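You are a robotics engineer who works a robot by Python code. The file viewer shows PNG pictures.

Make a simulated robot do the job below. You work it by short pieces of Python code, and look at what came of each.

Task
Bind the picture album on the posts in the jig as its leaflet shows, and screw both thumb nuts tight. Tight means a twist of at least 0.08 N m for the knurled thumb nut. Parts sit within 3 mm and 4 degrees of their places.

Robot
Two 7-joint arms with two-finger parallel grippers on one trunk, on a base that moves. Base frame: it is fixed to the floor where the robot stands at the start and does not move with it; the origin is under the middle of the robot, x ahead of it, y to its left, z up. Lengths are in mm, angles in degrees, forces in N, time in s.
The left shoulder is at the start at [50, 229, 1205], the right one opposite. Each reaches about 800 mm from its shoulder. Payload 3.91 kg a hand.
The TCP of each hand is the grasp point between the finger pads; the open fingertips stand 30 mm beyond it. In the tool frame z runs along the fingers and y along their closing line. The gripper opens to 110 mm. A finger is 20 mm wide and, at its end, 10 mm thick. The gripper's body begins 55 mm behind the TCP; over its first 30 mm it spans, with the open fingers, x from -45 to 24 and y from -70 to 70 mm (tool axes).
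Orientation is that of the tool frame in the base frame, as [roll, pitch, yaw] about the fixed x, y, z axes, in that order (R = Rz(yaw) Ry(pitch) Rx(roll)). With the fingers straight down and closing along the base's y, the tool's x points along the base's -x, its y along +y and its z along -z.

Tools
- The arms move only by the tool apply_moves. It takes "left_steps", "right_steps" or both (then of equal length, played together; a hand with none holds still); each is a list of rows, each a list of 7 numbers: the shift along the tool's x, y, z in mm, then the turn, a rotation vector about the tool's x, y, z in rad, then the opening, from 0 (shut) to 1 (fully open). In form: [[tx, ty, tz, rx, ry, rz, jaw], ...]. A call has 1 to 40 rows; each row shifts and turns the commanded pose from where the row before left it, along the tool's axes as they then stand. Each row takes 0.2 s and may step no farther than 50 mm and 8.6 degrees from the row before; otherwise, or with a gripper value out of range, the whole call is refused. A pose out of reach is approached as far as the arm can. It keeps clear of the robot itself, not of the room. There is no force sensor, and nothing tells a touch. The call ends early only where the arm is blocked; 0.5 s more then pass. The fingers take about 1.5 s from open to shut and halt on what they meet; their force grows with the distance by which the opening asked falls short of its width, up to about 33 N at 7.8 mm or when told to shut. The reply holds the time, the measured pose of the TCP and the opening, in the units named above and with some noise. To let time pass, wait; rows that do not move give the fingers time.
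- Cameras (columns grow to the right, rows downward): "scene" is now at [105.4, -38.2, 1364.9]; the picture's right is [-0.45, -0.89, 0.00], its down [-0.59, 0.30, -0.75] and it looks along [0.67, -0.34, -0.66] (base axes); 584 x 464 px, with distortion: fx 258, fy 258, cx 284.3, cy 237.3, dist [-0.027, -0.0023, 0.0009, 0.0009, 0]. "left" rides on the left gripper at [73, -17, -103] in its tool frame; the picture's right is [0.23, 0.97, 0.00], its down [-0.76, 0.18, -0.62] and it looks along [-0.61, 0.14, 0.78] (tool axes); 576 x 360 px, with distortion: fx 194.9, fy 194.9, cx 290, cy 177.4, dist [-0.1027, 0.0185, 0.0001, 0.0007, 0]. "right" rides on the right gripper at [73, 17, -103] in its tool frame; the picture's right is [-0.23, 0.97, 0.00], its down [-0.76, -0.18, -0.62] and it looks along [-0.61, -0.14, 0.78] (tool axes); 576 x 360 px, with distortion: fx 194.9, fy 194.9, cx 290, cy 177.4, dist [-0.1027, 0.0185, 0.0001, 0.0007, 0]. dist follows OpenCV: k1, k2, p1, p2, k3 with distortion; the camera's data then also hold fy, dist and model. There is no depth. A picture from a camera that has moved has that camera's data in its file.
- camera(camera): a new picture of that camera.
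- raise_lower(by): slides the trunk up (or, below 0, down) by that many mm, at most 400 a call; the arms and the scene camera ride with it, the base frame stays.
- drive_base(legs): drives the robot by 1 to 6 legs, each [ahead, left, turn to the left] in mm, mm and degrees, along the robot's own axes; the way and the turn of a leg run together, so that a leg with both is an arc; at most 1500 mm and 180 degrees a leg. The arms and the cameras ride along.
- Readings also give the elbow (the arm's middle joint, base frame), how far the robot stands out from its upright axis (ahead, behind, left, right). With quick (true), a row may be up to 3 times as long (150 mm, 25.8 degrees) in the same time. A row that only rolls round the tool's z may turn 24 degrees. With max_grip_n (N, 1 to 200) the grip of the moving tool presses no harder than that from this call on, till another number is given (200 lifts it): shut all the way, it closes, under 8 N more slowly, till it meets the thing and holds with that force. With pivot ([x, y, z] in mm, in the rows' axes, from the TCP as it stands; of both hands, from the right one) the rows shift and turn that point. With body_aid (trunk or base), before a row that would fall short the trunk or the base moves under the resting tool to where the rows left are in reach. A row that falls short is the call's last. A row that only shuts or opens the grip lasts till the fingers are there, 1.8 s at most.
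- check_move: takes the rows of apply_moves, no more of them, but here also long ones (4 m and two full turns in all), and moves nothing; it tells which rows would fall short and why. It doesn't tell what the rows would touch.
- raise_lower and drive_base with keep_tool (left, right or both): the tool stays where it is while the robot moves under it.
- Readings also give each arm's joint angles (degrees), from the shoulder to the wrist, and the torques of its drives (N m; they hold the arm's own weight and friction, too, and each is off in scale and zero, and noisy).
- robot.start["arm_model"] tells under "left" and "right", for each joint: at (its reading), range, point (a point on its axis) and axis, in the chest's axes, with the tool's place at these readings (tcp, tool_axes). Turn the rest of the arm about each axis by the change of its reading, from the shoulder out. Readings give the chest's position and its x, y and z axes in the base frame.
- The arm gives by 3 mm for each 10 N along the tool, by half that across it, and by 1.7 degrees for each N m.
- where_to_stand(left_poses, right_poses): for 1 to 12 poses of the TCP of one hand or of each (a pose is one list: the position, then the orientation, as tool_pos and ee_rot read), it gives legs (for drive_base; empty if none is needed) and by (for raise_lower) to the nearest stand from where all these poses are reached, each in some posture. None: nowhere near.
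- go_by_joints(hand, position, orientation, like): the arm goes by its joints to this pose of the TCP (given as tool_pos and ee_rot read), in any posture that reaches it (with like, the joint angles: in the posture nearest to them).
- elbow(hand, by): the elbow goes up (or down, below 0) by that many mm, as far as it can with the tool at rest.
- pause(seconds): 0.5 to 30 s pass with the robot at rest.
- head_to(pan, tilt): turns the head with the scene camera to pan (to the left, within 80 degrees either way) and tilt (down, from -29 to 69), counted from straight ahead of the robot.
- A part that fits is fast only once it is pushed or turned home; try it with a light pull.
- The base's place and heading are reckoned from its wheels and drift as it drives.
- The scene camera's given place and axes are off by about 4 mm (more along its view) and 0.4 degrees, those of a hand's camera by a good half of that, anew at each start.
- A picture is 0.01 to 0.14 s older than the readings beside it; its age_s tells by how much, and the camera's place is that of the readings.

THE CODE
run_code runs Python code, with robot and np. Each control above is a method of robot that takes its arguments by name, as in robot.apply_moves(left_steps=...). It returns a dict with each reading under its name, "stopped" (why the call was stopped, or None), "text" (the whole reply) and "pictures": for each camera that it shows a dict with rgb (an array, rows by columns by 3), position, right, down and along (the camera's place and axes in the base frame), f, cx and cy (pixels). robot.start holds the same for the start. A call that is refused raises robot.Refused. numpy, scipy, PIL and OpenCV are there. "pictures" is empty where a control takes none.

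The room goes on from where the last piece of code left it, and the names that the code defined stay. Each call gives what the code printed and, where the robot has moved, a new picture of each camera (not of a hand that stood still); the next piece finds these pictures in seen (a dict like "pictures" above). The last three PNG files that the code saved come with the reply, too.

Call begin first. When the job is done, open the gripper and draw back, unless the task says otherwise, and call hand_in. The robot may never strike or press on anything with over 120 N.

Request:
begin()

```text
The code runs in /workdir/runs/start0.
time: 0.0
left_tool_pos: [447.1, 5.1, 1178.1]
left_ee_rot: [180.0, 0.0, 180.0]
left_gripper_width: 110.1
left_joint angles: [110.5, 13.0, -87.5, 82.7, -70.9, 99.3, -108.3]
left_joint torques: [13.04, 1.59, 5.82, -1.36, -0.06, 0.0, -0.02]
left_elbow: [335.1, 278.6, 1313.2]
right_tool_pos: [299.8, -288.9, 1166.3]
right_ee_rot: [180.0, 0.0, -179.9]
right_gripper_width: 109.9
right_joint angles: [-5.5, 118.5, 27.8, 129.3, -55.0, 87.0, -133.1]
right_joint torques: [5.14, 7.22, 4.08, -3.46, 0.05, 0.17, 0.09]
right_elbow: [82.4, -497.0, 1358.3]
trunk travel left (down, up): [-425.0, 78.0]
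robot x, y, heading: [-0.8, -5.3, -0.1]
stands out: [492.0, 295.0, 338.0, 570.0]
chest position: [0.6, -0.5, 1204.7]
chest axes: [[1.0, 0.0, 0.0], [0.0, 1.0, 0.0], [0.0, 0.0, 1.0]]
head pan, tilt: [-26.7, 41.2]
at 0 s; pictures: scene, right, left
```

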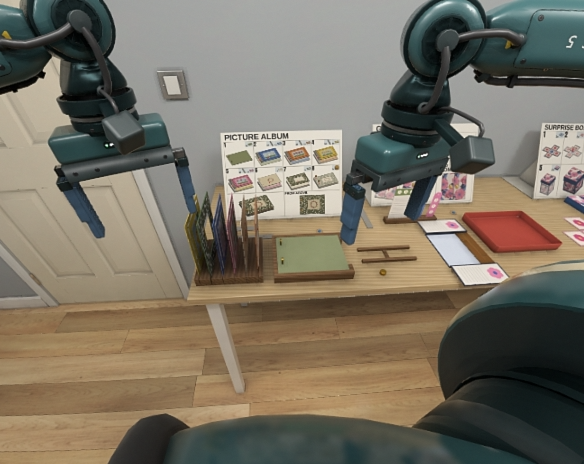

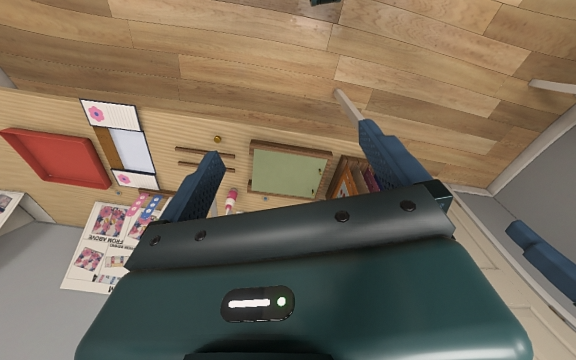

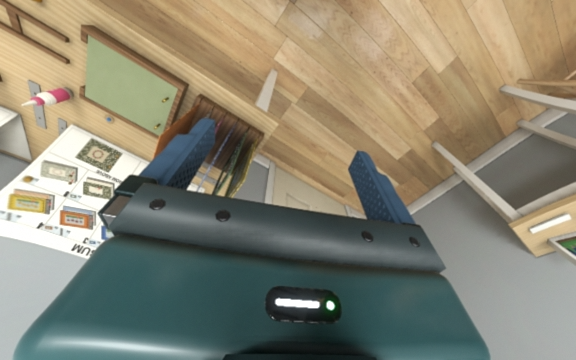

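```python
import cv2, json
from PIL import Image
s=robot.start
print(s.keys())
print(s['text'])
print(s['arm_model'])
for k,v in s['pictures'].items():
    print(k,{a:(b if a!='rgb' else b.shape) for a,b in v.items()})
im=s['pictures']['scene']['rgb']
Image.fromarray(im[110:310,170:470]).resize((1200,800),Image.LANCZOS).save('a.png')
```

```text
dict_keys(['stopped', 'text', 'time', 'left_tool_pos', 'left_ee_rot', 'left_gripper_width', 'left_joint angles', 'left_joint torques', 'left_elbow', 'right_tool_pos', 'right_ee_rot', 'right_gripper_width', 'right_joint angles', 'right_joint torques', 'right_elbow', 'trunk travel left (down, up)', 'robot x, y, heading', 'stands out', 'chest position', 'chest axes', 'head pan, tilt', 'pictures', 'arm_model'])
time: 0.0
left_tool_pos: [447.1, 5.1, 1178.1]
left_ee_rot: [180.0, 0.0, 180.0]
left_gripper_width: 110.1
left_joint angles: [110.5, 13.0, -87.5, 82.7, -70.9, 99.3, -108.3]
left_joint torques: [13.04, 1.59, 5.82, -1.36, -0.06, 0.0, -0.02]
left_elbow: [335.1, 278.6, 1313.2]
right_tool_pos: [299.8, -288.9, 1166.3]
right_ee_rot: [180.0, 0.0, -179.9]
right_gripper_width: 109.9
right_joint angles: [-5.5, 118.5, 27.8, 129.3, -55.0, 87.0, -133.1]
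right_joint torques: [5.14, 7.22, 4.08, -3.46, 0.05, 0.17, 0.09]
right_elbow: [82.4, -497.0, 1358.3]
trunk travel left (down, up): [-425.0, 78.0]
robot x, y, heading: [-0.8, -5.3, -0.1]
stands out: [492.0, 295.0, 338.0, 570.0]
chest position: [0.6, -0.5, 1204.7]
chest axes: [[1.0, 0.0, 0.0], [0.0, 1.0, 0.0], [0.0, 0.0, 1.0]]
head pan, tilt: [-26.7, 41.2]
{'left': {'at': [110.51, 12.98, -87.53, 82.7, -70.87, 99.28, -108.26], 'range': [[-66.0, 170.0], [-23.0, 147.0], [-147.0, 147.0], [2.0, 144.0], [-164.0, 164.0], [-115.0, 115.0], [-172.0, 172.0]], 'point': [[50.0, 164.6, 0.0], [50.0, 229.0, 0.0], [134.9, 249.9, 31.8], [336.8, 279.2, 108.2], [384.1, 196.1, 130.2], [447.3, 4.9, 163.1], [447.3, 4.9, 108.1]], 'axis': [[0.0, -1.0, 0.0], [-0.3504, 0.0, 0.9366], [-0.9127, -0.2246, -0.3414], [0.3591, -0.042, -0.9324], [-0.3094, 0.9371, -0.1614], [0.9496, 0.3135, 0.0001], [-0.0001, 0.0001, 1.0]], 'slides': [False, False, False, False, False, False, False], 'tcp': [447.3, 4.9, -26.9], 'tool_axes': [[-1.0, -0.0001, -0.0001], [-0.0001, 1.0, -0.0001], [0.0001, -0.0001, -1.0]]}, 'right': {'at': [-5.49, 118.5, 27.77, 129.34, -55.04, 87.01, -133.09], 'range': [[-66.0, 170.0], [-23.0, 147.0], [-147.0, 147.0], [2.0, 144.0], [-164.0, 164.0], [-115.0, 115.0], [-172.0, 172.0]], 'point': [[50.0, -164.6, 0.0], [50.0, -229.0, 0.0], [54.2, -310.7, 44.2], [82.5, -497.0, 153.7], [160.4, -437.8, 160.2], [299.7, -289.1, 149.7], [299.7, -289.0, 94.7]], 'axis': [[0.0, -1.0, 0.0], [-0.9954, 0.0, 0.0957], [0.0456, -0.8788, 0.475], [-0.3894, 0.4222, 0.8186], [0.6826, 0.729, -0.0513], [-0.73, 0.6835, 0.0002], [0.0004, 0.0008, -1.0]], 'slides': [False, False, False, False, False, False, False], 'tcp': [299.8, -288.9, -40.3], 'tool_axes': [[-1.0, 0.0004, -0.0004], [0.0004, 1.0, 0.0008], [0.0004, 0.0008, -1.0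]]}}
scene {'position': array([ 105.4,  -38.2, 1364.9]), 'right': array([-0.4489, -0.8936,  0.    ]), 'down': array([-0.5891,  0.296 , -0.7519]), 'along': array([ 0.6719, -0.3375, -0.6593]), 'f': 258.0, 'cx': 284.3, 'cy': 237.3, 'fy': 258.0, 'dist': array([-0.027 , -0.0023,  0.0009,  0.0009,  0.    ]), 'model': 'radial', 'age_s': 0.024, 'rgb': (464, 584, 3)}
right {'position': array([ 225.7, -272.1, 1267.5]), 'right': array([0.2279, 0.9737, 0.0011]), 'down': array([ 0.7621, -0.1791,  0.6223]), 'along': array([ 0.6061, -0.1409, -0.7828]), 'f': 194.9, 'cx': 290.0, 'cy': 177.4, 'fy': 194.9, 'dist': array([-1.027e-01,  1.850e-02,  1.000e-04,  7.000e-04,  0.000e+00]), 'model': 'radial', 'age_s': 0.038, 'rgb': (360, 576, 3)}
left {'position': array([ 374.3,  -11.8, 1280.8]), 'right': array([-2.282e-01,  9.736e-01, -9.000e-04]), 'down': array([0.7613, 0.1791, 0.6232]), 'along': array([ 0.6069,  0.1416, -0.7821]), 'f': 194.9, 'cx': 290.0, 'cy': 177.4, 'fy': 194.9, 'dist': array([-1.027e-01,  1.850e-02,  1.000e-04,  7.000e-04,  0.000e+00]), 'model': 'radial', 'age_s': 0.032, 'rgb': (360, 576, 3)}
at 0 s; pictures: a.png
```

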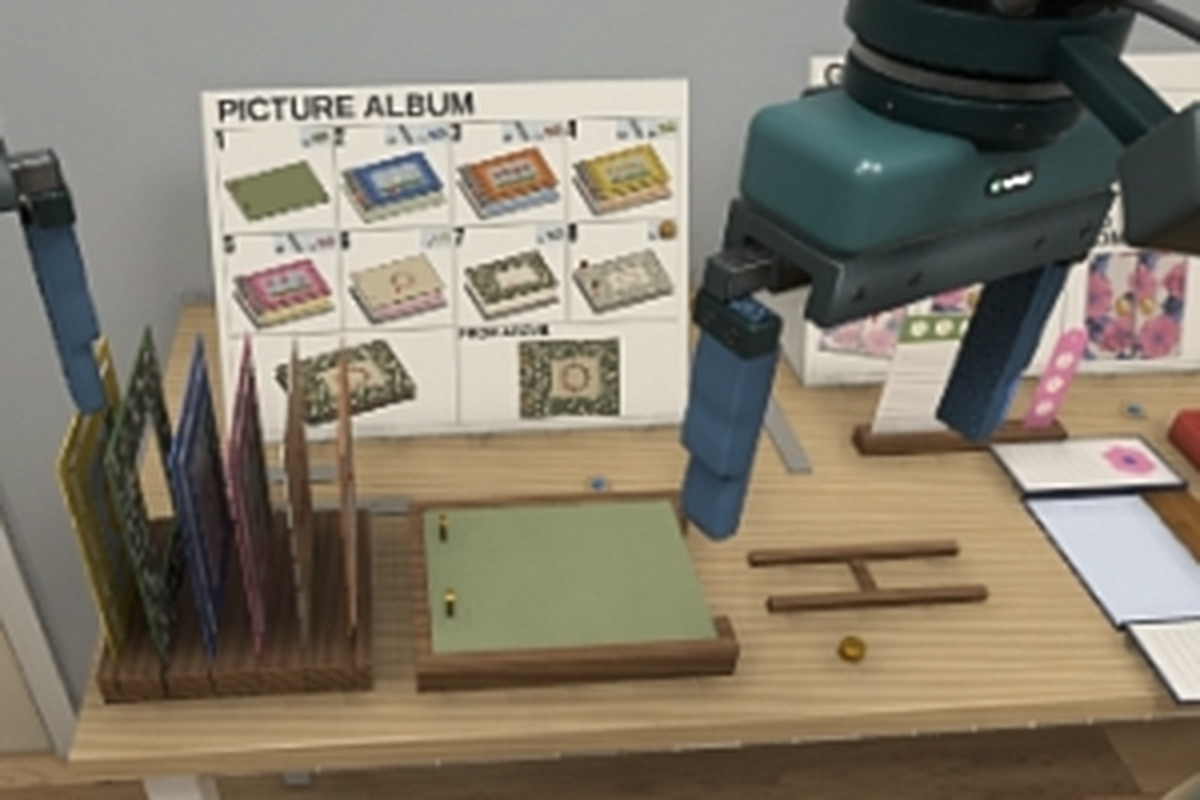

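```python
from scipy.spatial.transform import Rotation as Rot
np.set_printoptions(precision=1,suppress=True,linewidth=160)
def Kmat(p): return np.array([[p['f'],0,p['cx']],[0,p.get('fy',p['f']),p['cy']],[0,0,1.]])
def Rc(p): return np.array([p['right'],p['down'],p['along']],float)
def ray(p,u,v):
    x=cv2.undistortPointsIter(np.array([[[u,v]]],float),Kmat(p),np.array(p['dist'],float),None,None,(cv2.TERM_CRITERIA_COUNT|cv2.TERM_CRITERIA_EPS,100,1e-10))[0,0]
    d=Rc(p).T@np.array([x[0],x[1],1.]); return np.array(p['position'],float),d/np.linalg.norm(d)
def proj(p,P):
    P=np.atleast_2d(np.array(P,float)); c=(P-np.array(p['position']))@Rc(p).T
    x=c[:,0]/c[:,2];y=c[:,1]/c[:,2]; k1,k2,p1,p2,k3=p['dist']; r2=x*x+y*y
    f=1+k1*r2+k2*r2**2+k3*r2**3
    xd=x*f+2*p1*x*y+p2*(r2+2*x*x); yd=y*f+p1*(r2+2*y*y)+2*p2*x*y
    return np.stack([p['f']*xd+p['cx'],p.get('fy',p['f'])*yd+p['cy']],1)
def onz(p,u,v,z):
    o,d=ray(p,u,v); return o+d*(z-o[2])/d[2]
def onplane(p,u,v,P0,n):
    o,d=ray(p,u,v); n=np.array(n,float); return o+d*((np.array(P0)-o)@n)/(d@n)
def tri(obs):
    A=np.zeros((3,3));b=np.zeros(3)
    rs=[ray(p,u,v) for p,u,v in obs]
    for o,d in rs:
        M=np.eye(3)-np.outer(d,d);A+=M;b+=M@o
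    X=np.linalg.solve(A,b)
    return X,[round(float(np.linalg.norm(np.cross(X-o,d))),2) for o,d in rs]
def crop(p,x0,y0,x1,y1,sc,name,grid=20):
    im=p['rgb'] if isinstance(p,dict) else p
    a=cv2.resize(np.ascontiguousarray(im[y0:y1,x0:x1]),None,fx=sc,fy=sc,interpolation=cv2.INTER_CUBIC)
    if grid:
        for x in range((x0+grid-1)//grid*grid,x1,grid):
            X=int((x-x0+0.5)*sc); cv2.line(a,(X,0),(X,8),(255,0,0),1); cv2.putText(a,str(x),(X-12,20),0,0.4,(255,0,0),1)
        for y in range((y0+grid-1)//grid*grid,y1,grid):
            Y=int((y-y0+0.5)*sc); cv2.line(a,(0,Y),(8,Y),(255,0,0),1); cv2.putText(a,str(y),(10,Y+4),0,0.4,(255,0,0),1)
    Image.fromarray(a).save(name)
S0=s['pictures']
print(tri([(S0['scene'],383,272),(S0['right'],218,139)]))
print(tri([(S0['scene'],281,242),(S0['right'],321,191),(S0['left'],161,124)]))
print(tri([(S0['scene'],274.5,282),(S0['right'],332,152),(S0['left'],188,85)]))
crop(S0['right'],60,80,400,300,3,'a.png'); crop(S0['left'],0,0,300,260,4,'b.png')
```

```text
(array([ 416.2, -514.6,  799.7]), [1.41, 1.41])
(array([ 611.5, -274.4,  857.6]), [6.46, 3.32, 3.81])
(array([ 527.2, -221.7,  799.9]), [3.1, 0.82, 3.79])
at 0 s; pictures: a.png, b.png
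```

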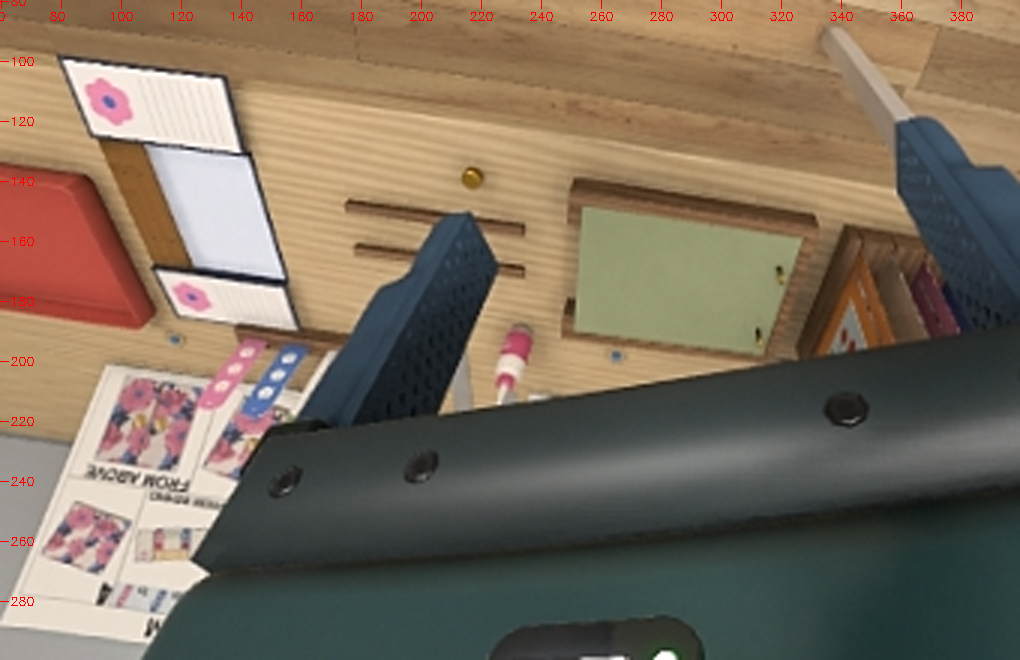

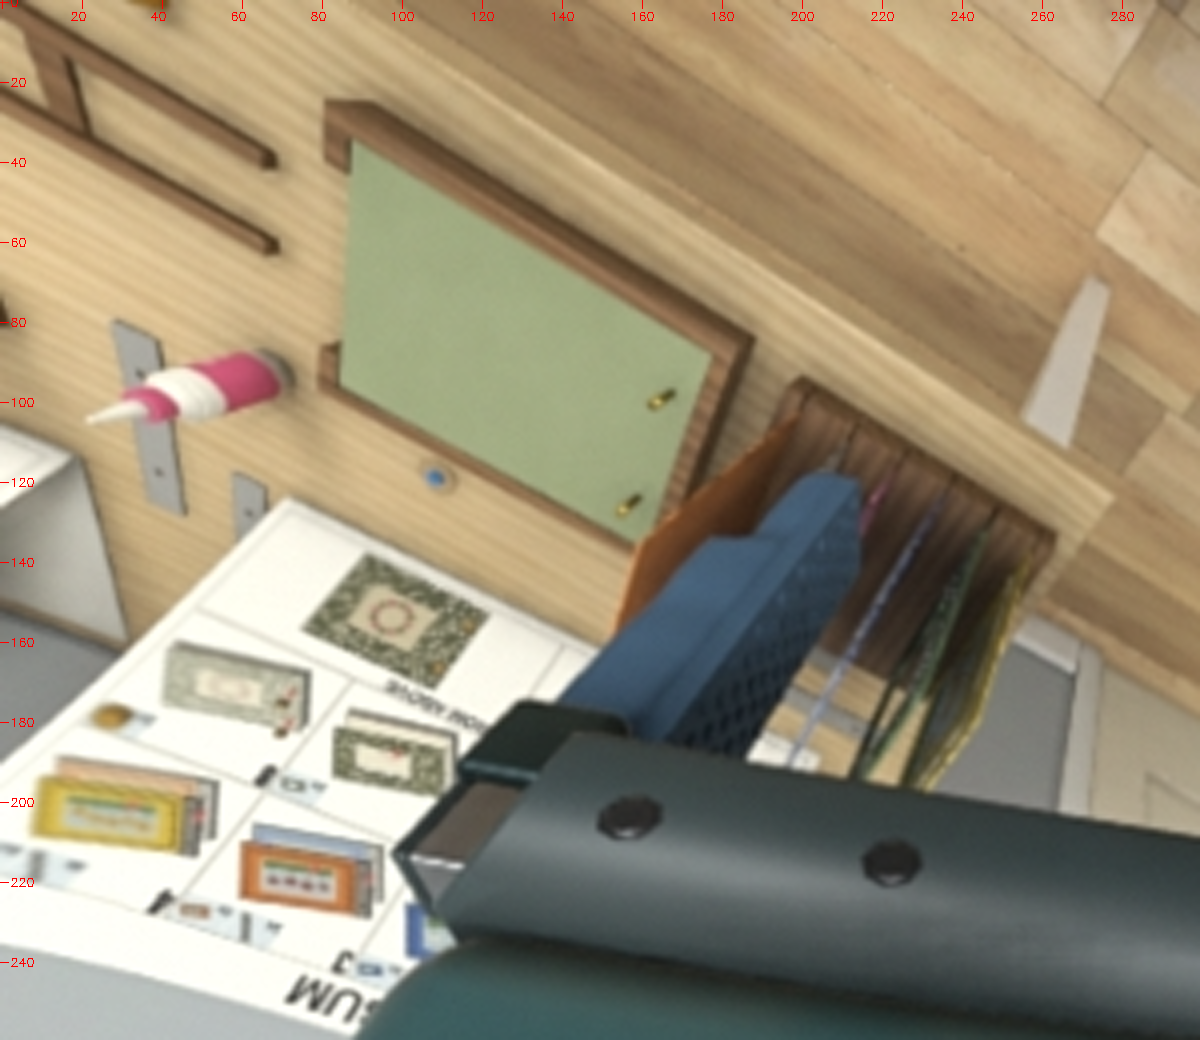

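```python
p=S0['scene']
for n,(u,v) in dict(tblFL=(187,299),tblF2=(470,285),tblBL=(216,186),leafBL=(232,220),leafBR=(342,216),jigFL=(274.5,282),jigFR=(354,278),rackFL=(196,285),rackFR=(263,282),nut=(383,272),H1=(357,250),H2=(416,259),blue=(319,231)).items():
    print(n,onz(p,u,v,795))
print(tri([(S0['scene'],342,216),(S0['left'],72,124)]))
print(tri([(S0['scene'],342,130),(S0['left'],0,220)]))
```

```text
tblFL [580.8  11.2 795. ]
tblF2 [ 272.2 -703.8  795. ]
tblBL [1122.8 -216.2  795. ]
leafBL [ 856.8 -202.9  795. ]
leafBR [ 697.3 -574.6  795. ]
jigFL [ 529.  -220.2  795. ]
jigFR [ 440.4 -428.3  795. ]
rackFL [616.9 -20.5 795. ]
rackFR [ 543.4 -191.4  795. ]
nut [ 420.2 -518.1  795. ]
H1 [ 527.9 -508.9  795. ]
H2 [ 414.2 -646.4  795. ]
blue [ 662.  -451.6  795. ]
(array([ 692.8, -571.4,  804.3]), [4.42, 4.42])
(array([ 922.2, -699.7, 1008.8]), [11.59, 11.59])
at 0 s; pictures: none, as the robot has not moved
```

```python
r=robot.drive_base(legs=[[0,0,-23.4],[100,-40,0]])
print(r['text'])
r=robot.head_to(pan=0,tilt=45)
print(r['text'])
```

```text
time: 2.9
left_tool_pos: [488.5, -249.9, 1177.8]
left_ee_rot: [180.0, 0.0, 156.6]
left_gripper_width: 110.1
left_joint angles: [110.5, 13.0, -87.5, 82.7, -70.9, 99.3, -108.3]
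left_joint torques: [12.79, 1.7, 5.82, -1.2, -0.06, 0.01, -0.01]
left_elbow: [494.8, 45.5, 1316.2]
right_tool_pos: [237.1, -461.0, 1164.4]
right_ee_rot: [179.9, 0.0, 156.6]
right_gripper_width: 109.9
right_joint angles: [-5.5, 118.5, 27.8, 129.3, -55.0, 87.0, -133.1]
right_joint torques: [5.32, 6.65, 4.12, -3.58, 0.05, 0.14, 0.1]
right_elbow: [-43.6, -566.7, 1359.3]
trunk travel left (down, up): [-425.0, 78.0]
robot x, y, heading: [73.4, -76.2, -23.3]
stands out: [492.0, 295.0, 338.0, 570.0]
chest position: [76.1, -76.6, 1205.4]
chest axes: [[0.9185, -0.3955, 0.0004], [0.3955, 0.9185, -0.0001], [-0.0003, 0.0003, 1.0]]
head pan, tilt: [-26.7, 41.2]
time: 4.2
left_tool_pos: [489.0, -250.3, 1177.6]
left_ee_rot: [180.0, 0.0, 156.6]
left_gripper_width: 110.1
left_joint angles: [110.5, 13.0, -87.5, 82.7, -70.9, 99.3, -108.3]
left_joint torques: [13.14, 1.35, 6.04, -1.18, -0.06, 0.03, 0.0]
left_elbow: [495.0, 44.0, 1311.2]
right_tool_pos: [237.6, -461.5, 1164.2]
right_ee_rot: [179.9, 0.0, 156.6]
right_gripper_width: 109.9
right_joint angles: [-5.5, 118.5, 27.8, 129.3, -55.0, 87.0, -133.1]
right_joint torques: [5.19, 7.37, 4.08, -3.45, 0.08, 0.17, 0.12]
right_elbow: [-43.6, -567.8, 1358.5]
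trunk travel left (down, up): [-425.0, 78.0]
robot x, y, heading: [73.7, -76.5, -23.3]
stands out: [492.0, 295.0, 338.0, 570.0]
chest position: [77.3, -78.3, 1204.7]
chest axes: [[0.9185, -0.3955, 0.0], [0.3955, 0.9185, 0.0], [0.0, 0.0, 1.0]]
head pan, tilt: [0.1, 45.1]
at 4 s; pictures: scene, right, left
```

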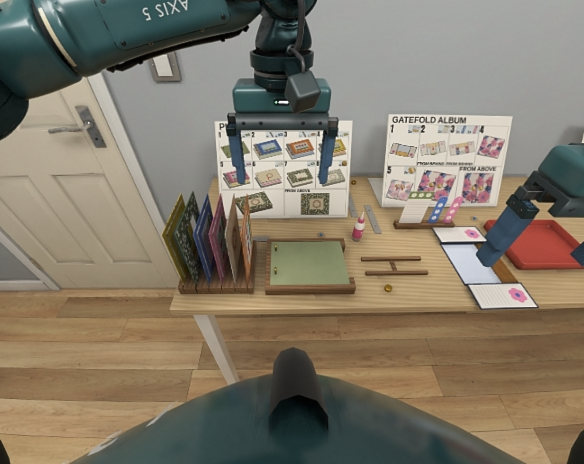

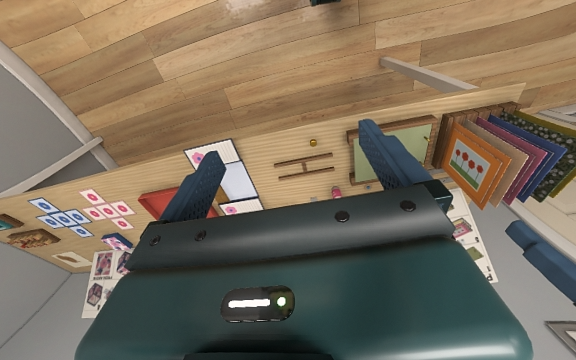

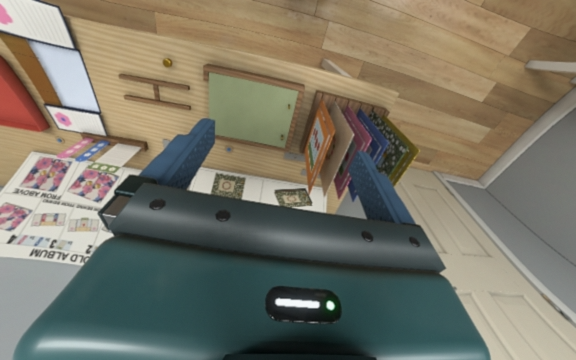

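```python
TH=-23.4
RT=Rot.from_euler('z',TH,degrees=True).as_matrix()   # table->base
def T(p):
    q=dict(p)
    for k in ('position','right','down','along'): q[k]=RT.T@np.array(p[k],float)
    return q
last=r
def upd(r):
    global last
    if 'left_tool_pos' in r: last=r
    if r.get('stopped'): print('STOPPED:',r['stopped'])
    return r
def pose(h,r=None):
    r=r or last
    return RT.T@np.array(r[h+'_tool_pos']), RT.T@Rot.from_euler('xyz',r[h+'_ee_rot'],degrees=True).as_matrix()
def tobase(P,R): return list(map(float,RT@np.array(P,float))), list(map(float,Rot.from_matrix(RT@R).as_euler('xyz',degrees=True)))
def RZX(z,x):
    z=np.array(z,float);z/=np.linalg.norm(z);x=np.array(x,float);x=x-z*(x@z);x/=np.linalg.norm(x)
    return np.stack([x,np.cross(z,x),z],1)
def Rax(a,deg): 
    a={'x':[1,0,0],'y':[0,1,0],'z':[0,0,1]}.get(a,a) if isinstance(a,str) else a
    a=np.array(a,float); return Rot.from_rotvec(a/np.linalg.norm(a)*np.radians(deg)).as_matrix()
JAW={'left':1.0,'right':1.0}
def mkrows(P0,R0,wps,jaw,step=40,astep=7.5):
    rows=[];Pc,Rc_=np.array(P0,float),R0
    for w in wps:
        P1=np.array(w[0],float);R1=w[1]
        rv=Rot.from_matrix(Rc_.T@R1).as_rotvec()
        n=int(max(1,np.ceil(np.linalg.norm(P1-Pc)/step),np.ceil(np.degrees(np.linalg.norm(rv))/astep)))
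        Pa,Ra=Pc.copy(),Rc_.copy()
        for i in range(1,n+1):
            Pn=Pa+(P1-Pa)*i/n; Rn=Ra@Rot.from_rotvec(rv*i/n).as_matrix()
            rows.append(list(map(float,Rc_.T@(Pn-Pc)))+list(map(float,rv/n))+[float(jaw)])
            Pc,Rc_=Pn,Rn
    return rows
def st(h=None):
    for k in ([h] if h else ['left','right']):
        P,R=pose(k); print(k,'P',P,'z',np.round(R[:,2],3).tolist(),'x',np.round(R[:,0],3).tolist(),'w',last[k+'_gripper_width'],'q',last[k+'_joint angles'],'elb',RT.T@np.array(last[k+'_elbow']))
def chk(h,wps):
    P,R=pose(h); rows=mkrows(P,R,wps,JAW[h],step=50,astep=8.5)
    if len(rows)>40: rows=mkrows(P,R,wps,JAW[h],step=150,astep=25)
    r=robot.check_move(**{h+'_steps':rows}); print(r['text']); return r
def go(h,wps,step=40,astep=7.5,**kw):
    P,R=pose(h); rows=mkrows(P,R,wps,JAW[h],step,astep)
    for i in range(0,len(rows),40):
        r=upd(robot.apply_moves(**{h+'_steps':rows[i:i+40]},**kw))
        if r['stopped']: break
    return r
def cam(c):
    r=robot.camera(camera=c); upd(r); return T(r['pictures'][c])
st(); print(RT.T@np.array(last['chest position']))
p=T(seen['scene']); S1={k:T(v) for k,v in seen.items()}
crop(p,150,110,450,310,4,'a.png')
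Rv=RZX([np.cos(np.radians(40)),0,-np.sin(np.radians(40))],[0,0,-1])
chk('right',[([640,-200,1080],Rv)])
```

```text
left P [ 548.2  -35.5 1177.6] z [0.0, 0.0, -1.0] x [-1.0, 0.0, 0.0] w 110.1 q [110.5, 13.0, -87.5, 82.7, -70.9, 99.3, -108.3] elb [ 436.8  237.  1311.2]
right P [ 401.3 -329.2 1164.2] z [0.0, 0.002, -1.0] x [-1.0, 0.0, 0.0] w 109.9 q [-5.5, 118.5, 27.8, 129.3, -55.0, 87.0, -133.1] elb [ 185.5 -538.4 1358.5]
[ 102.   -41.2 1204.7]
every row is in reach
at 4 s; pictures: scene, a.png
```

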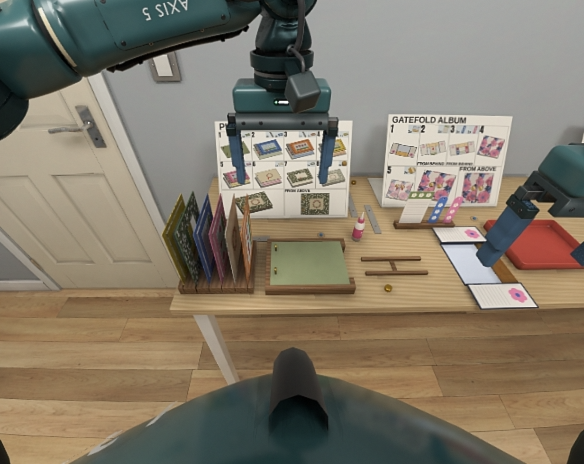

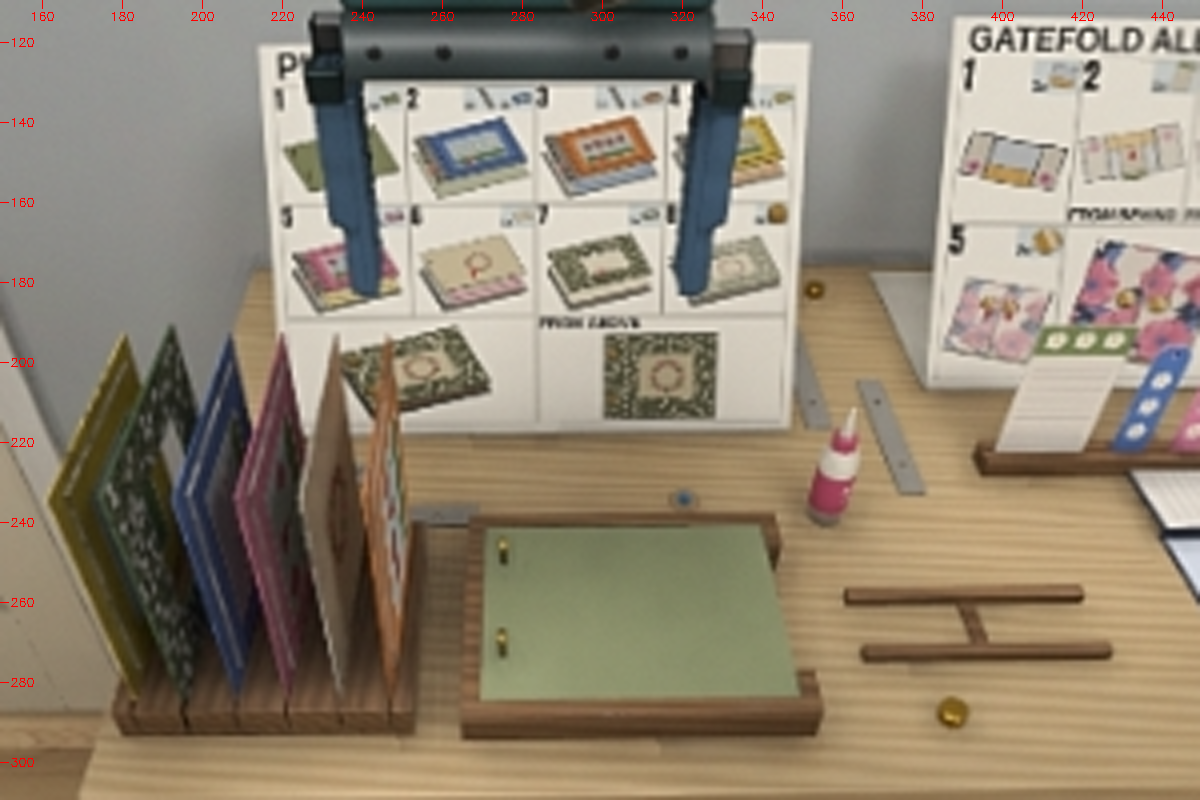

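```python
Rdown=RZX([0,0,-1],[-1,0,0])
r=go('left',[([480,300,1180],Rdown)])
Rv=RZX([np.cos(np.radians(35)),0,-np.sin(np.radians(35))],[0,0,-1])
r=go('right',[([600,-200,1140],RZX([1,0,-1],[0,0,-1])),([770,-90,1050],Rv)])
st()
p=cam('right'); Image.fromarray(cv2.resize(p['rgb'][::-1,::-1],None,fx=2.5,fy=2.5,interpolation=cv2.INTER_CUBIC)).save('a.png')
```

```text
left P [ 479.4  299.1 1181.1] z [0.0, -0.0, -1.0] x [-1.0, -0.002, 0.0] w 110.1 q [111.2, 70.4, -83.6, 109.7, -73.5, 112.1, -137.0] elb [ 264.4  472.6 1253.1]
right P [ 664.8 -157.3 1106.4] z [0.755, 0.003, -0.656] x [-0.656, -0.001, -0.755] w 109.9 q [-66.0, 147.0, 65.7, 108.6, -125.4, 63.9, -91.4] elb [ 400.9 -420.3 1308.1]
at 9 s; pictures: scene, right, left, a.png
```

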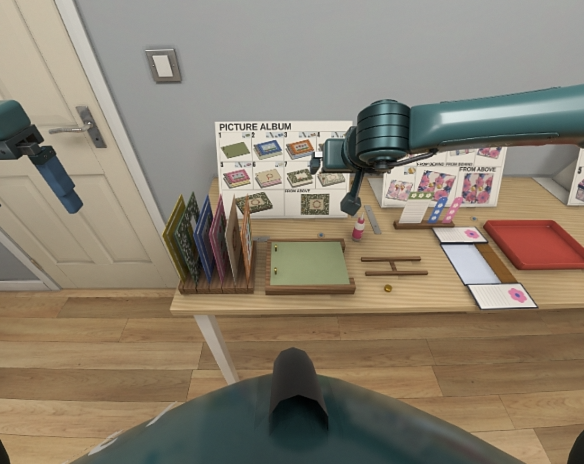

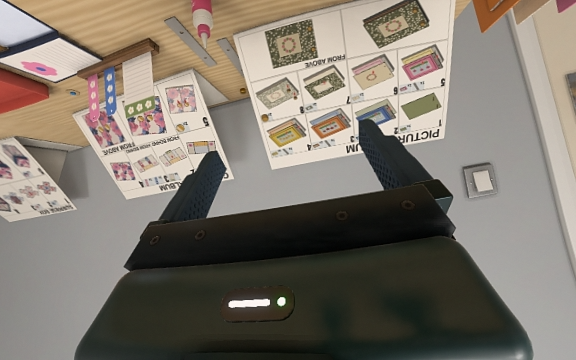

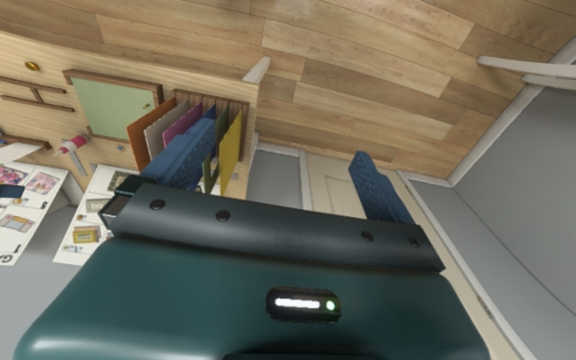

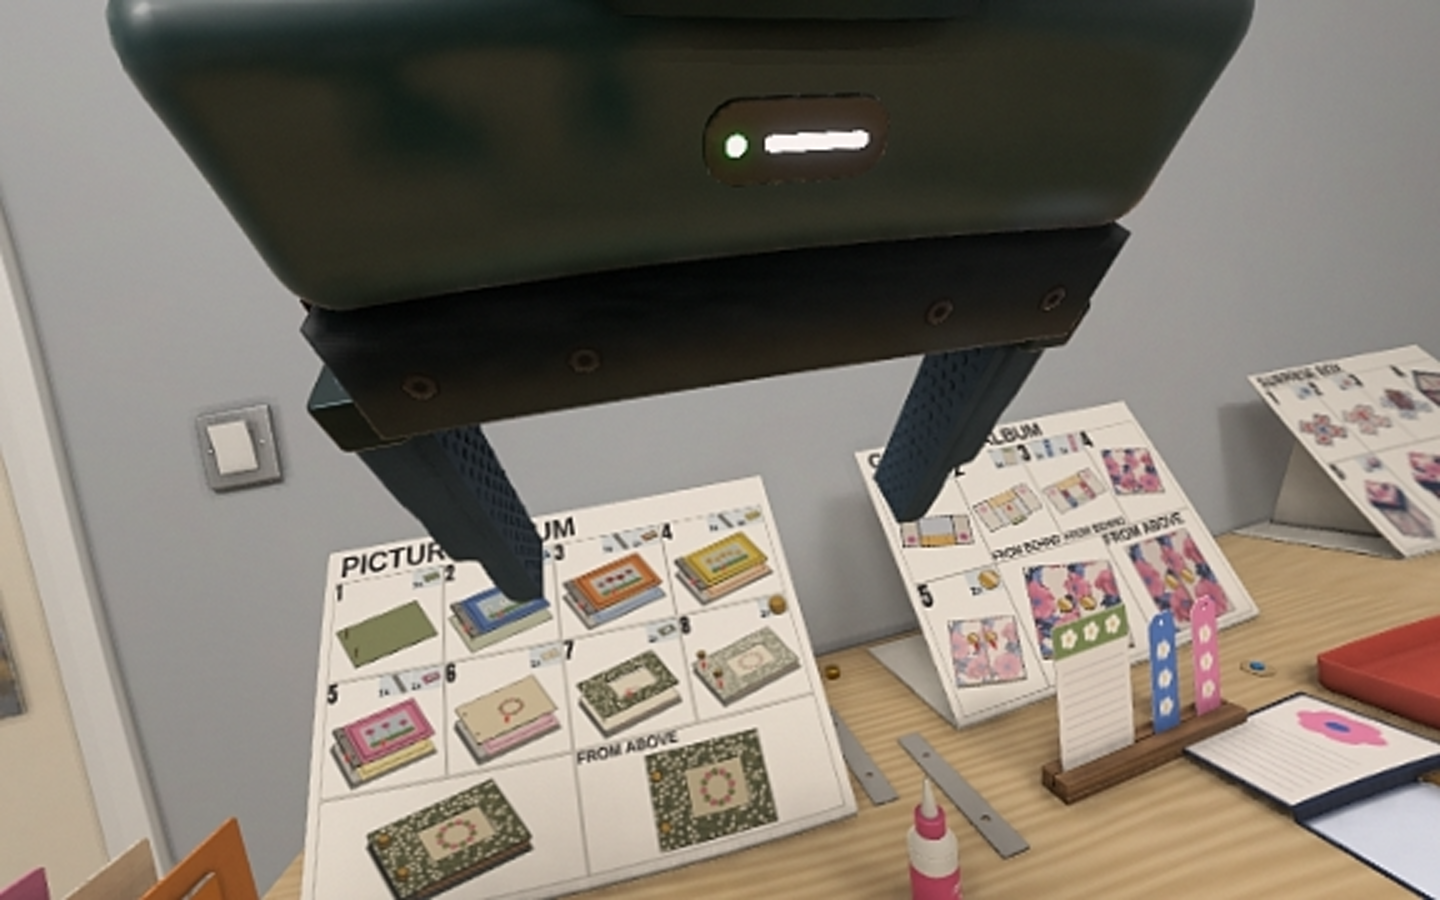

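```python
print(r['text'])
AM=robot.start['arm_model']
def fk_ch(h,q,full=False):
    m=AM[h]; R=np.eye(3); t=np.zeros(3); pts=[];axs=[]
    for i in range(7):
        a=np.array(m['axis'][i]);a=a/np.linalg.norm(a);p=np.array(m['point'][i])
        pts.append(R@p+t);axs.append(R@a)
        Ri=Rot.from_rotvec(a*np.radians(q[i]-m['at'][i])).as_matrix()
        t=R@(p-Ri@p)+t; R=R@Ri
    P=R@np.array(m['tcp'])+t; RR=R@np.array(m['tool_axes']).T
    return (P,RR,np.array(pts),np.array(axs)) if full else (P,RR)
def chest(r=None):
    r=r or last
    return RT.T@np.array(r['chest position']), RT.T@np.array(r['chest axes']).T
def fk(h,q,ch=None):
    c,C=ch or chest(); P,R,pts,ax=fk_ch(h,q,True); return c+C@P,C@R,pts@C.T+c
for h in ('left','right'):
    P,R,pts=fk(h,last[h+'_joint angles']); print(P,pose(h)[0],np.degrees(Rot.from_matrix(R.T@pose(h)[1]).as_rotvec())); print(pts)
def ik(h,P,R,q0,ch=None,it=60,center=0.0):
    c,C=ch or chest(); Pc=C.T@(np.array(P,float)-c); Rc_=C.T@R
    rg=np.array(AM[h]['range']); q=np.array(q0,float); mid=rg.mean(1); half=(rg[:,1]-rg[:,0])/2
    for k in range(it):
        p,r_,pts,ax=fk_ch(h,q,True)
        e=np.r_[(Pc-p)/300,Rot.from_matrix(Rc_@r_.T).as_rotvec()]
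        J=np.r_[np.cross(ax,p-pts).T/300,ax.T]
        Ji=J.T@np.linalg.inv(J@J.T+1e-3*np.eye(6))
        dq=Ji@e
        if center and k<it-10:
            u=(q-mid)/half; dq+=(np.eye(7)-np.linalg.pinv(J)@J)@(-center*u**5)
        m=np.abs(dq).max()
        if m>0.3:dq*=0.3/m
        q=np.clip(q+np.degrees(dq),rg[:,0],rg[:,1])
        if not center and np.linalg.norm(e)<1e-4: break
    p,r_=fk_ch(h,q)
    err=np.linalg.norm(Pc-p)+5*np.degrees(np.linalg.norm(Rot.from_matrix(Rc_@r_.T).as_rotvec()))
    return q,err,float(np.min(np.minimum(q-rg[:,0],rg[:,1]-q)))
def iks(h,P,R,n=20,ch=None,show=4,seed=0):
    rg=np.array(AM[h]['range']); rs=np.random.RandomState(seed); out=[]
    for i in range(n):
        q,e,m=ik(h,P,R,rg[:,0]+(rg[:,1]-rg[:,0])*rs.rand(7),ch,center=0.3)
        if e<1 and not any(np.abs(q-o[0]).max()<15 for o in out): out.append((q,m))
    out.sort(key=lambda o:-o[1])
    for q,m in out[:show]: print('  q',q,'margin %.0f'%m,'elbow',fk(h,q,ch)[2][3],'wrist',fk(h,q,ch)[2][5])
    return out
import time
t=time.time();o=iks('right',[770,-90,1050],Rv);print(time.time()-t)
Rv2=RZX([np.cos(np.radians(10)),0,-np.sin(np.radians(10))],[0,0,1])
o=iks('right',[790,-90,1000],Rv2)
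```

```text
time: 8.9
left_tool_pos: [558.8, 84.1, 1181.1]
left_ee_rot: [-180.0, 0.0, 156.7]
left_gripper_width: 110.1
left_joint angles: [111.2, 70.4, -83.6, 109.7, -73.5, 112.1, -137.0]
left_joint torques: [7.72, -2.46, 5.54, -0.78, -0.03, 0.03, -0.02]
left_elbow: [430.3, 328.7, 1253.1]
right_tool_pos: [547.6, -408.4, 1106.4]
right_ee_rot: [179.9, 49.0, 156.7]
right_gripper_width: 109.9
right_joint angles: [-66.0, 147.0, 65.7, 108.6, -125.4, 63.9, -91.4]
right_joint torques: [12.66, 0.16, 5.67, -2.08, -0.69, 0.07, 0.16]
right_elbow: [201.0, -544.9, 1308.1]
right hand out of reach, approached as far as the arm can: row 10 (row 10: joint 1, 2 at its end (1 is at the shoulder); short by 26.0 mm and 1.0 degrees)
right joints allow a turn about the tool's z of: [260.0, -80.0]
trunk travel left (down, up): [-425.0, 78.0]
robot x, y, heading: [73.6, -76.4, -23.3]
stands out: [594.0, 295.0, 578.0, 450.0]
chest position: [77.1, -76.5, 1206.5]
chest axes: [[0.9185, -0.3955, 0.0004], [0.3955, 0.9185, -0.0001], [-0.0003, 0.0002, 1.0]]
head pan, tilt: [0.1, 45.1]
[ 479.1  301.6 1181.1] [ 479.4  299.1 1181.1] [0. 0. 0.]
[[ 150.8  125.1 1206.5]
 [ 150.7  189.5 1206.5]
 [ 179.6  277.2 1217.8]
 [ 263.8  475.1 1252.9]
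 [ 340.5  430.  1294.4]
 [ 479.1  301.5 1371.1]
 [ 479.1  301.5 1316.1]]
[ 666.3 -157.  1107.3] [ 664.8 -157.3 1106.4] [-0.1 -0.1  0.1]
[[ 151.4 -204.1 1206.5]
 [ 151.6 -268.5 1206.5]
 [ 222.9 -319.  1238.3]
 [ 401.7 -421.6 1308.9]
 [ 453.1 -340.7 1288. ]
 [ 523.1 -157.4 1232.2]
 [ 564.5 -157.2 1196. ]]
  q [ 76.   16.7 -77.7  78.3  25.9 -68.8  67.1] margin 40 elbow [ 446.2 -338.3 1137.3] wrist [ 614.3  -89.9 1158.9]
  q [ 62.9  11.4 -57.   78.3  13.3 -73.6  53. ] margin 34 elbow [ 430.1 -312.7 1076.2] wrist [ 614.4  -89.9 1158.9]
  q [  96.8   15.5 -109.3   78.3 -137.7   57.1  -93.6] margin 26 elbow [ 454.1 -332.5 1236.1] wrist [ 614.4  -90.  1159. ]
0.9940304756164551
  q [ 64.9  15.2 -83.5  72.6 -15.9 -56.9 -87.6] margin 38 elbow [ 428.3 -330.3 1079.7] wrist [ 602.9  -90.  1033. ]
  q [ 54.9  12.7 -66.9  72.6 -22.9 -53.4 -99.5] margin 36 elbow [ 407.  -318.  1036.8] wrist [ 602.9  -90.  1033. ]
  q [ 36.9  -3.1 -31.1  72.6 143.6  40.9  51.2] margin 20 elbow [ 350.8 -241.1  969.7] wrist [ 602.9  -90.1 1033.1]
at 9 s; pictures: none, as the robot has not moved
```

```python
def upd(r):
    global last
    if 'left_tool_pos' in r: last=r
    if r.get('stopped'): print('STOPPED:',r['stopped'])
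    for l in r['text'].split('\n'):
        if ':' in l and l.split(':')[0] in KNOWN: continue
        if 'joints allow' in l: continue
        print('  >>',l)
    return r
KNOWN=set(robot.start.keys())
def gj(h,P,R,like=None):
    p,o=tobase(P,R); kw={} if like is None else {'like':[float(x) for x in like]}
    return upd(robot.go_by_joints(hand=h,position=p,orientation=o,**kw))
Ra=RZX([1,0,-0.3],[0,0,-1])
r=go('right',[([600,-260,1180],RZX([1,0,-1],[0,0,-1]))])
o=iks('right',[680,-200,1150],Ra,n=30,show=6)
```

```text
q [ 42.4  21.7 -30.6 116.9   0.6 -79.8  36.8] margin 27 elbow [ 361.  -374.7 1001.9] wrist [ 498.  -199.9 1204.6]
  q [ 73.6  43.8 -70.9 116.9  13.8 -75.2  72.4] margin 27 elbow [ 380.7 -470.4 1145. ] wrist [ 498.  -199.9 1204.5]
  q [-56.8 143.7  49.9 116.9  22.6 -62.4 112.5] margin 3 elbow [ 375.4 -440.5 1336.9] wrist [ 498.  -200.  1204.5]
  q [  98.8   45.2 -100.6  116.9 -160.9   70.   -88.9] margin 3 elbow [ 382.  -475.4 1237.8] wrist [ 498.  -200.  1204.6]
  q [ 31.  -23.    1.3 116.9 163.2  72.6 168.3] margin 0 elbow [ 315.3 -148.7  971.3] wrist [ 498.  -200.1 1204.5]
at 10 s; pictures: scene, right
```

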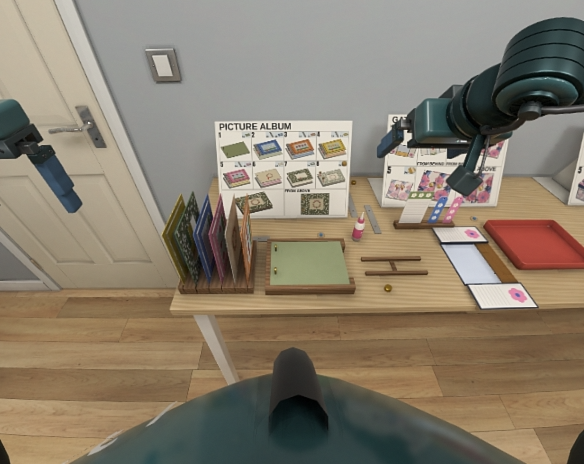

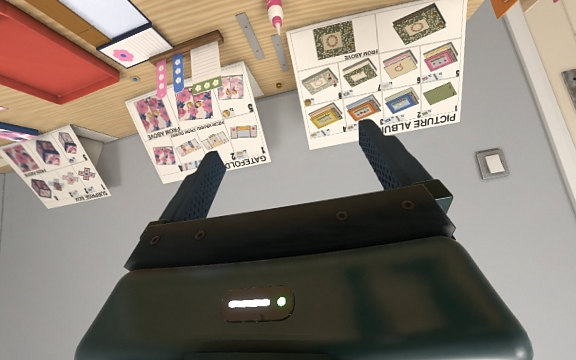

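```python
p=T(seen['right']); ps=T(seen['scene'])
for a,b in [((352,120),(309,150)),((214.5,121),(460,122)),((347,217),(286,34))]:
    print(tri([(ps,*a),(p,*b)]))
Ra=RZX([1,0,-0.5],[0,0,-1])
q,e,m=ik('right',[660,-260,1200],Ra,[73.6,43.8,-70.9,116.9,13.8,-75.2,72.4]);print(q,e,m)
r=gj('right',[660,-260,1200],Ra,q); st('right')
```

```text
(array([1044.1, -252.5, 1054.5]), [4.42, 4.42])
(array([1020.9,  175.6, 1060.5]), [4.53, 4.53])
(array([ 900.2, -255.5,  776.8]), [3.89, 3.89])
[ 81.7  53.3 -64.3 118.2  38.8 -77.5  61. ] 2.8392312086591974e-05 25.845840514807435
right P [ 660.4 -261.1 1199.1] z [0.895, 0.005, -0.446] x [-0.446, -0.003, -0.895] w 109.9 q [83.9, 53.8, -66.2, 117.9, 40.0, -76.8, 61.3] elb [ 349.  -509.7 1189.7]
at 15 s; pictures: scene, right
```

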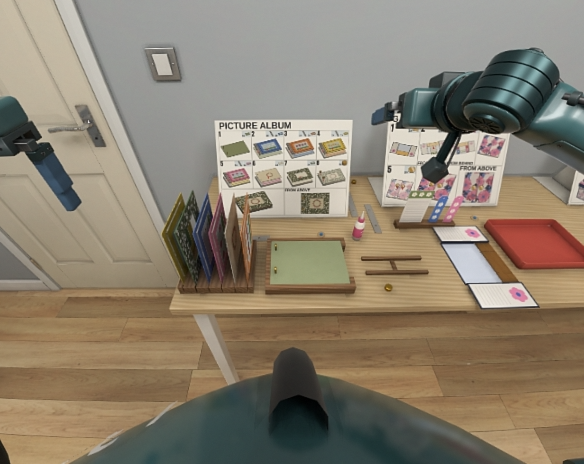

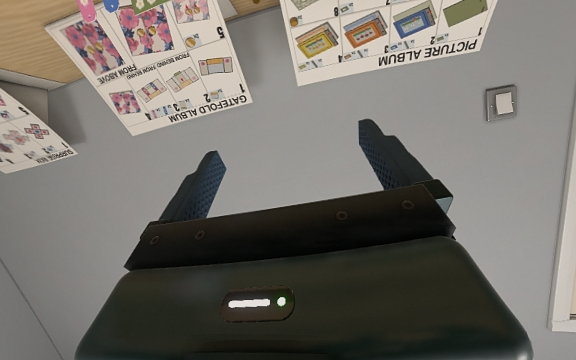

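```python
ps=S1['scene']
for n,(u,v) in dict(nutfar=(353,181.5),nut=(387.7,287.5),spA0=(378,232.5),spA1=(367,204.5),spB0=(354,216.5),spC=(269,238),glue=(356,238),tblFL=(170,312),tblFR=(583,303),tblBL=(212,177),tblB=(360,176),H0=(361,259),H1=(427,272)).items():
    print(n,onz(ps,u,v,797))
r=robot.head_to(pan=0,tilt=69);upd(r)
```

```text
nutfar [1085.8 -308.6  797. ]
nut [ 591.3 -306.8  797. ]
spA0 [ 796.3 -333.5  797. ]
spA1 [ 939.  -330.8  797. ]
spB0 [ 873.3 -272.2  797. ]
spC [770.8   8.3 797. ]
glue [ 771.6 -259.2  797. ]
tblFL [519.6 235.7 797. ]
tblFR [ 540.9 -799.6  797. ]
tblBL [1117.6  254.7  797. ]
tblB [1126.5 -344.7  797. ]
H0 [ 687.4 -257.2  797. ]
H1 [ 641.3 -429.1  797. ]
at 16 s; pictures: scene
```

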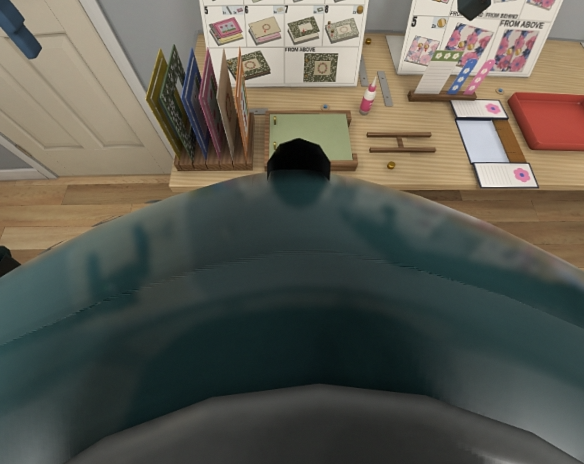

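```python
upd(robot.head_to(pan=0,tilt=45))
Rl=RZX([-0.35,-0.35,-1],[-0.3,1,0])
P,R=pose('left')
chk('left',[([440,260,1150],Rl)])
r=go('left',[([440,260,1150],Rl)]); st('left')
```

```text
left hand would fall short: row 6, 7, 8, 9 (row 6: joint 6, 7 at its end (1 is at the shoulder); short by 3.0 mm and 6.0 degrees; another posture of the arm reaches the last pose; with body_aid the robot looks for a place from which the rows are in reach)
  >> left hand out of reach, approached as far as the arm can: row 7 (row 7: joint 6, 7 at its end (1 is at the shoulder); short by 5.0 mm and 7.0 degrees)
left P [ 455.9  274.7 1162.6] z [-0.144, -0.242, -0.96] x [-0.758, 0.65, -0.051] w 110.1 q [90.7, 70.3, -60.1, 108.1, -61.7, 114.8, -172.7] elb [ 271.2  474.9 1198.8]
at 19 s; pictures: scene, left
```

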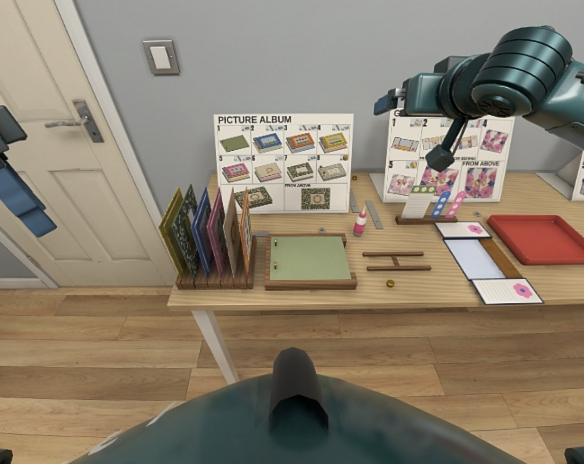

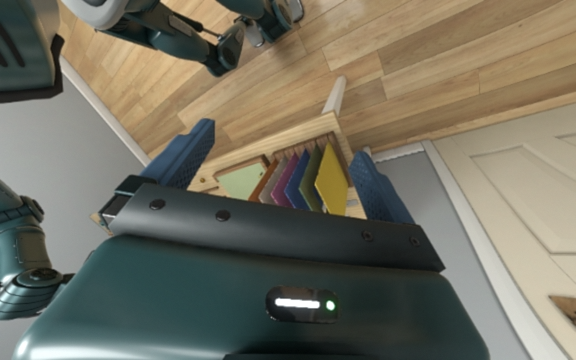

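```python
p=T(seen['left'])
print(last['text'])
for uv in [(218,75),(272,42)]: print(onz(p,*uv,20))
for z in (400,500,600,800,900): print(z,onz(p,165,52,z),onz(p,100,30,z))
print(onz(p,339,78,0))
crop(p,0,0,380,140,3,'a.png')
print(chest()[0], T(seen['scene'])['position'])
```

```text
time: 19.4
left_tool_pos: [527.5, 71.1, 1162.6]
left_ee_rot: [-163.9, 2.9, 116.0]
left_gripper_width: 110.1
left_joint angles: [90.7, 70.3, -60.1, 108.1, -61.7, 114.8, -172.7]
left_joint torques: [7.61, 0.67, 5.23, -0.45, 0.1, -0.01, -0.06]
left_elbow: [437.5, 328.1, 1198.8]
left hand out of reach, approached as far as the arm can: row 7 (row 7: joint 6, 7 at its end (1 is at the shoulder); short by 5.0 mm and 7.0 degrees)
right_tool_pos: [502.6, -501.9, 1199.2]
right_ee_rot: [-179.7, 63.5, 157.1]
right_gripper_width: 109.9
right_joint angles: [89.9, 54.1, -70.2, 116.9, 43.3, -76.3, 61.9]
right_joint torques: [11.07, 0.68, 6.05, -0.66, -0.78, 0.62, 0.11]
right_elbow: [117.2, -603.4, 1192.1]
left joints allow a turn about the tool's z of: [0.0, -350.0]
trunk travel left (down, up): [-425.0, 78.0]
robot x, y, heading: [73.6, -76.5, -23.3]
stands out: [590.0, 295.0, 583.0, 536.0]
chest position: [76.6, -77.6, 1186.8]
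chest axes: [[0.9185, -0.3955, 0.0], [0.3955, 0.9185, 0.0], [0.0, 0.0, 1.0]]
head pan, tilt: [0.1, 45.1]
[ 196.1 -543.9   20. ]
[216.1 -97.2  20. ]
400 [  29.9 -479.3  400. ] [-269.2 -787.1  400. ]
500 [  73.3 -384.6  500. ] [-191.  -656.7  500. ]
600 [ 116.7 -290.   600. ] [-112.8 -526.3  600. ]
800 [ 203.6 -100.7  800. ] [  43.5 -265.5  800. ]
900 [247.   -6.1 900. ] [ 121.7 -135.1  900. ]
[562.7 173.8   0. ]
[ 101.1  -40.8 1186.8] [ 212.7  -40.2 1339.6]
at 19 s; pictures: a.png
```

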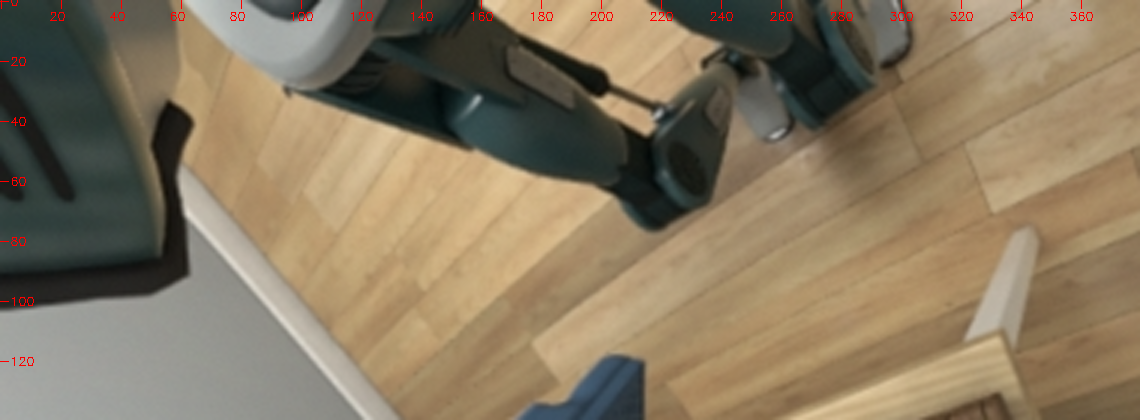

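```python
r=go('left',[([460,330,1200],Rdown)])
r=upd(robot.drive_base(legs=[[150,0,0]])); print(last['robot x, y, heading'],chest()[0])
Rv=RZX([1,0,-1],[0,0,-1])
chk('right',[([860,-150,1130],Rv),([900,-140,1075],Rv)])
```

```text
[218.5, -133.2, -23.0] [ 252.   -40.5 1182.4]
every row is in reach
at 23 s; pictures: scene, right, left
```

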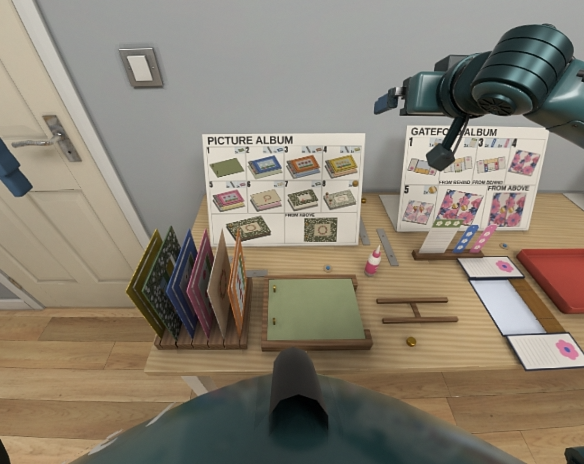

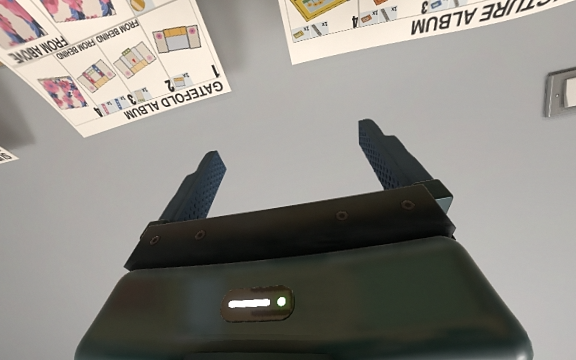

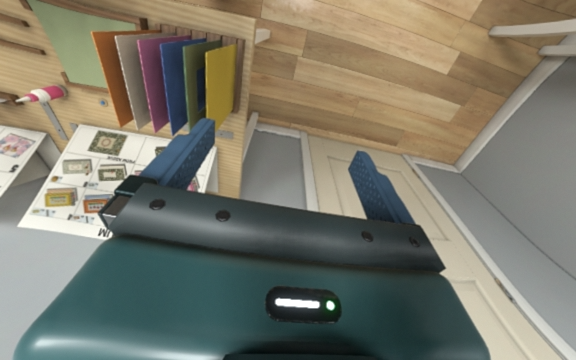

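```python
ps=T(seen['scene']); S2={k:T(v) for k,v in seen.items()}
r=go('right',[([860,-150,1130],Rv),([895,-140,1075],Rv)])
L1=cam('right')
r=go('right',[([895,30,1085],Rv)])
L2=cam('right')
for n,p in (('a.png',L1),('b.png',L2)):
    Image.fromarray(cv2.resize(p['rgb'][:230][::-1,::-1],None,fx=2.7,fy=2.7,interpolation=cv2.INTER_CUBIC)).save(n)
st('right')
```

```text
>> taken
  >> taken
right P [ 895.6   28.3 1087.6] z [0.703, -0.0, -0.711] x [-0.711, 0.004, -0.703] w 109.9 q [86.2, -3.9, -78.6, 60.2, 40.8, -77.5, 64.9] elb [ 609.  -229.3 1183.7]
at 26 s; pictures: scene, right, a.png, b.png
```

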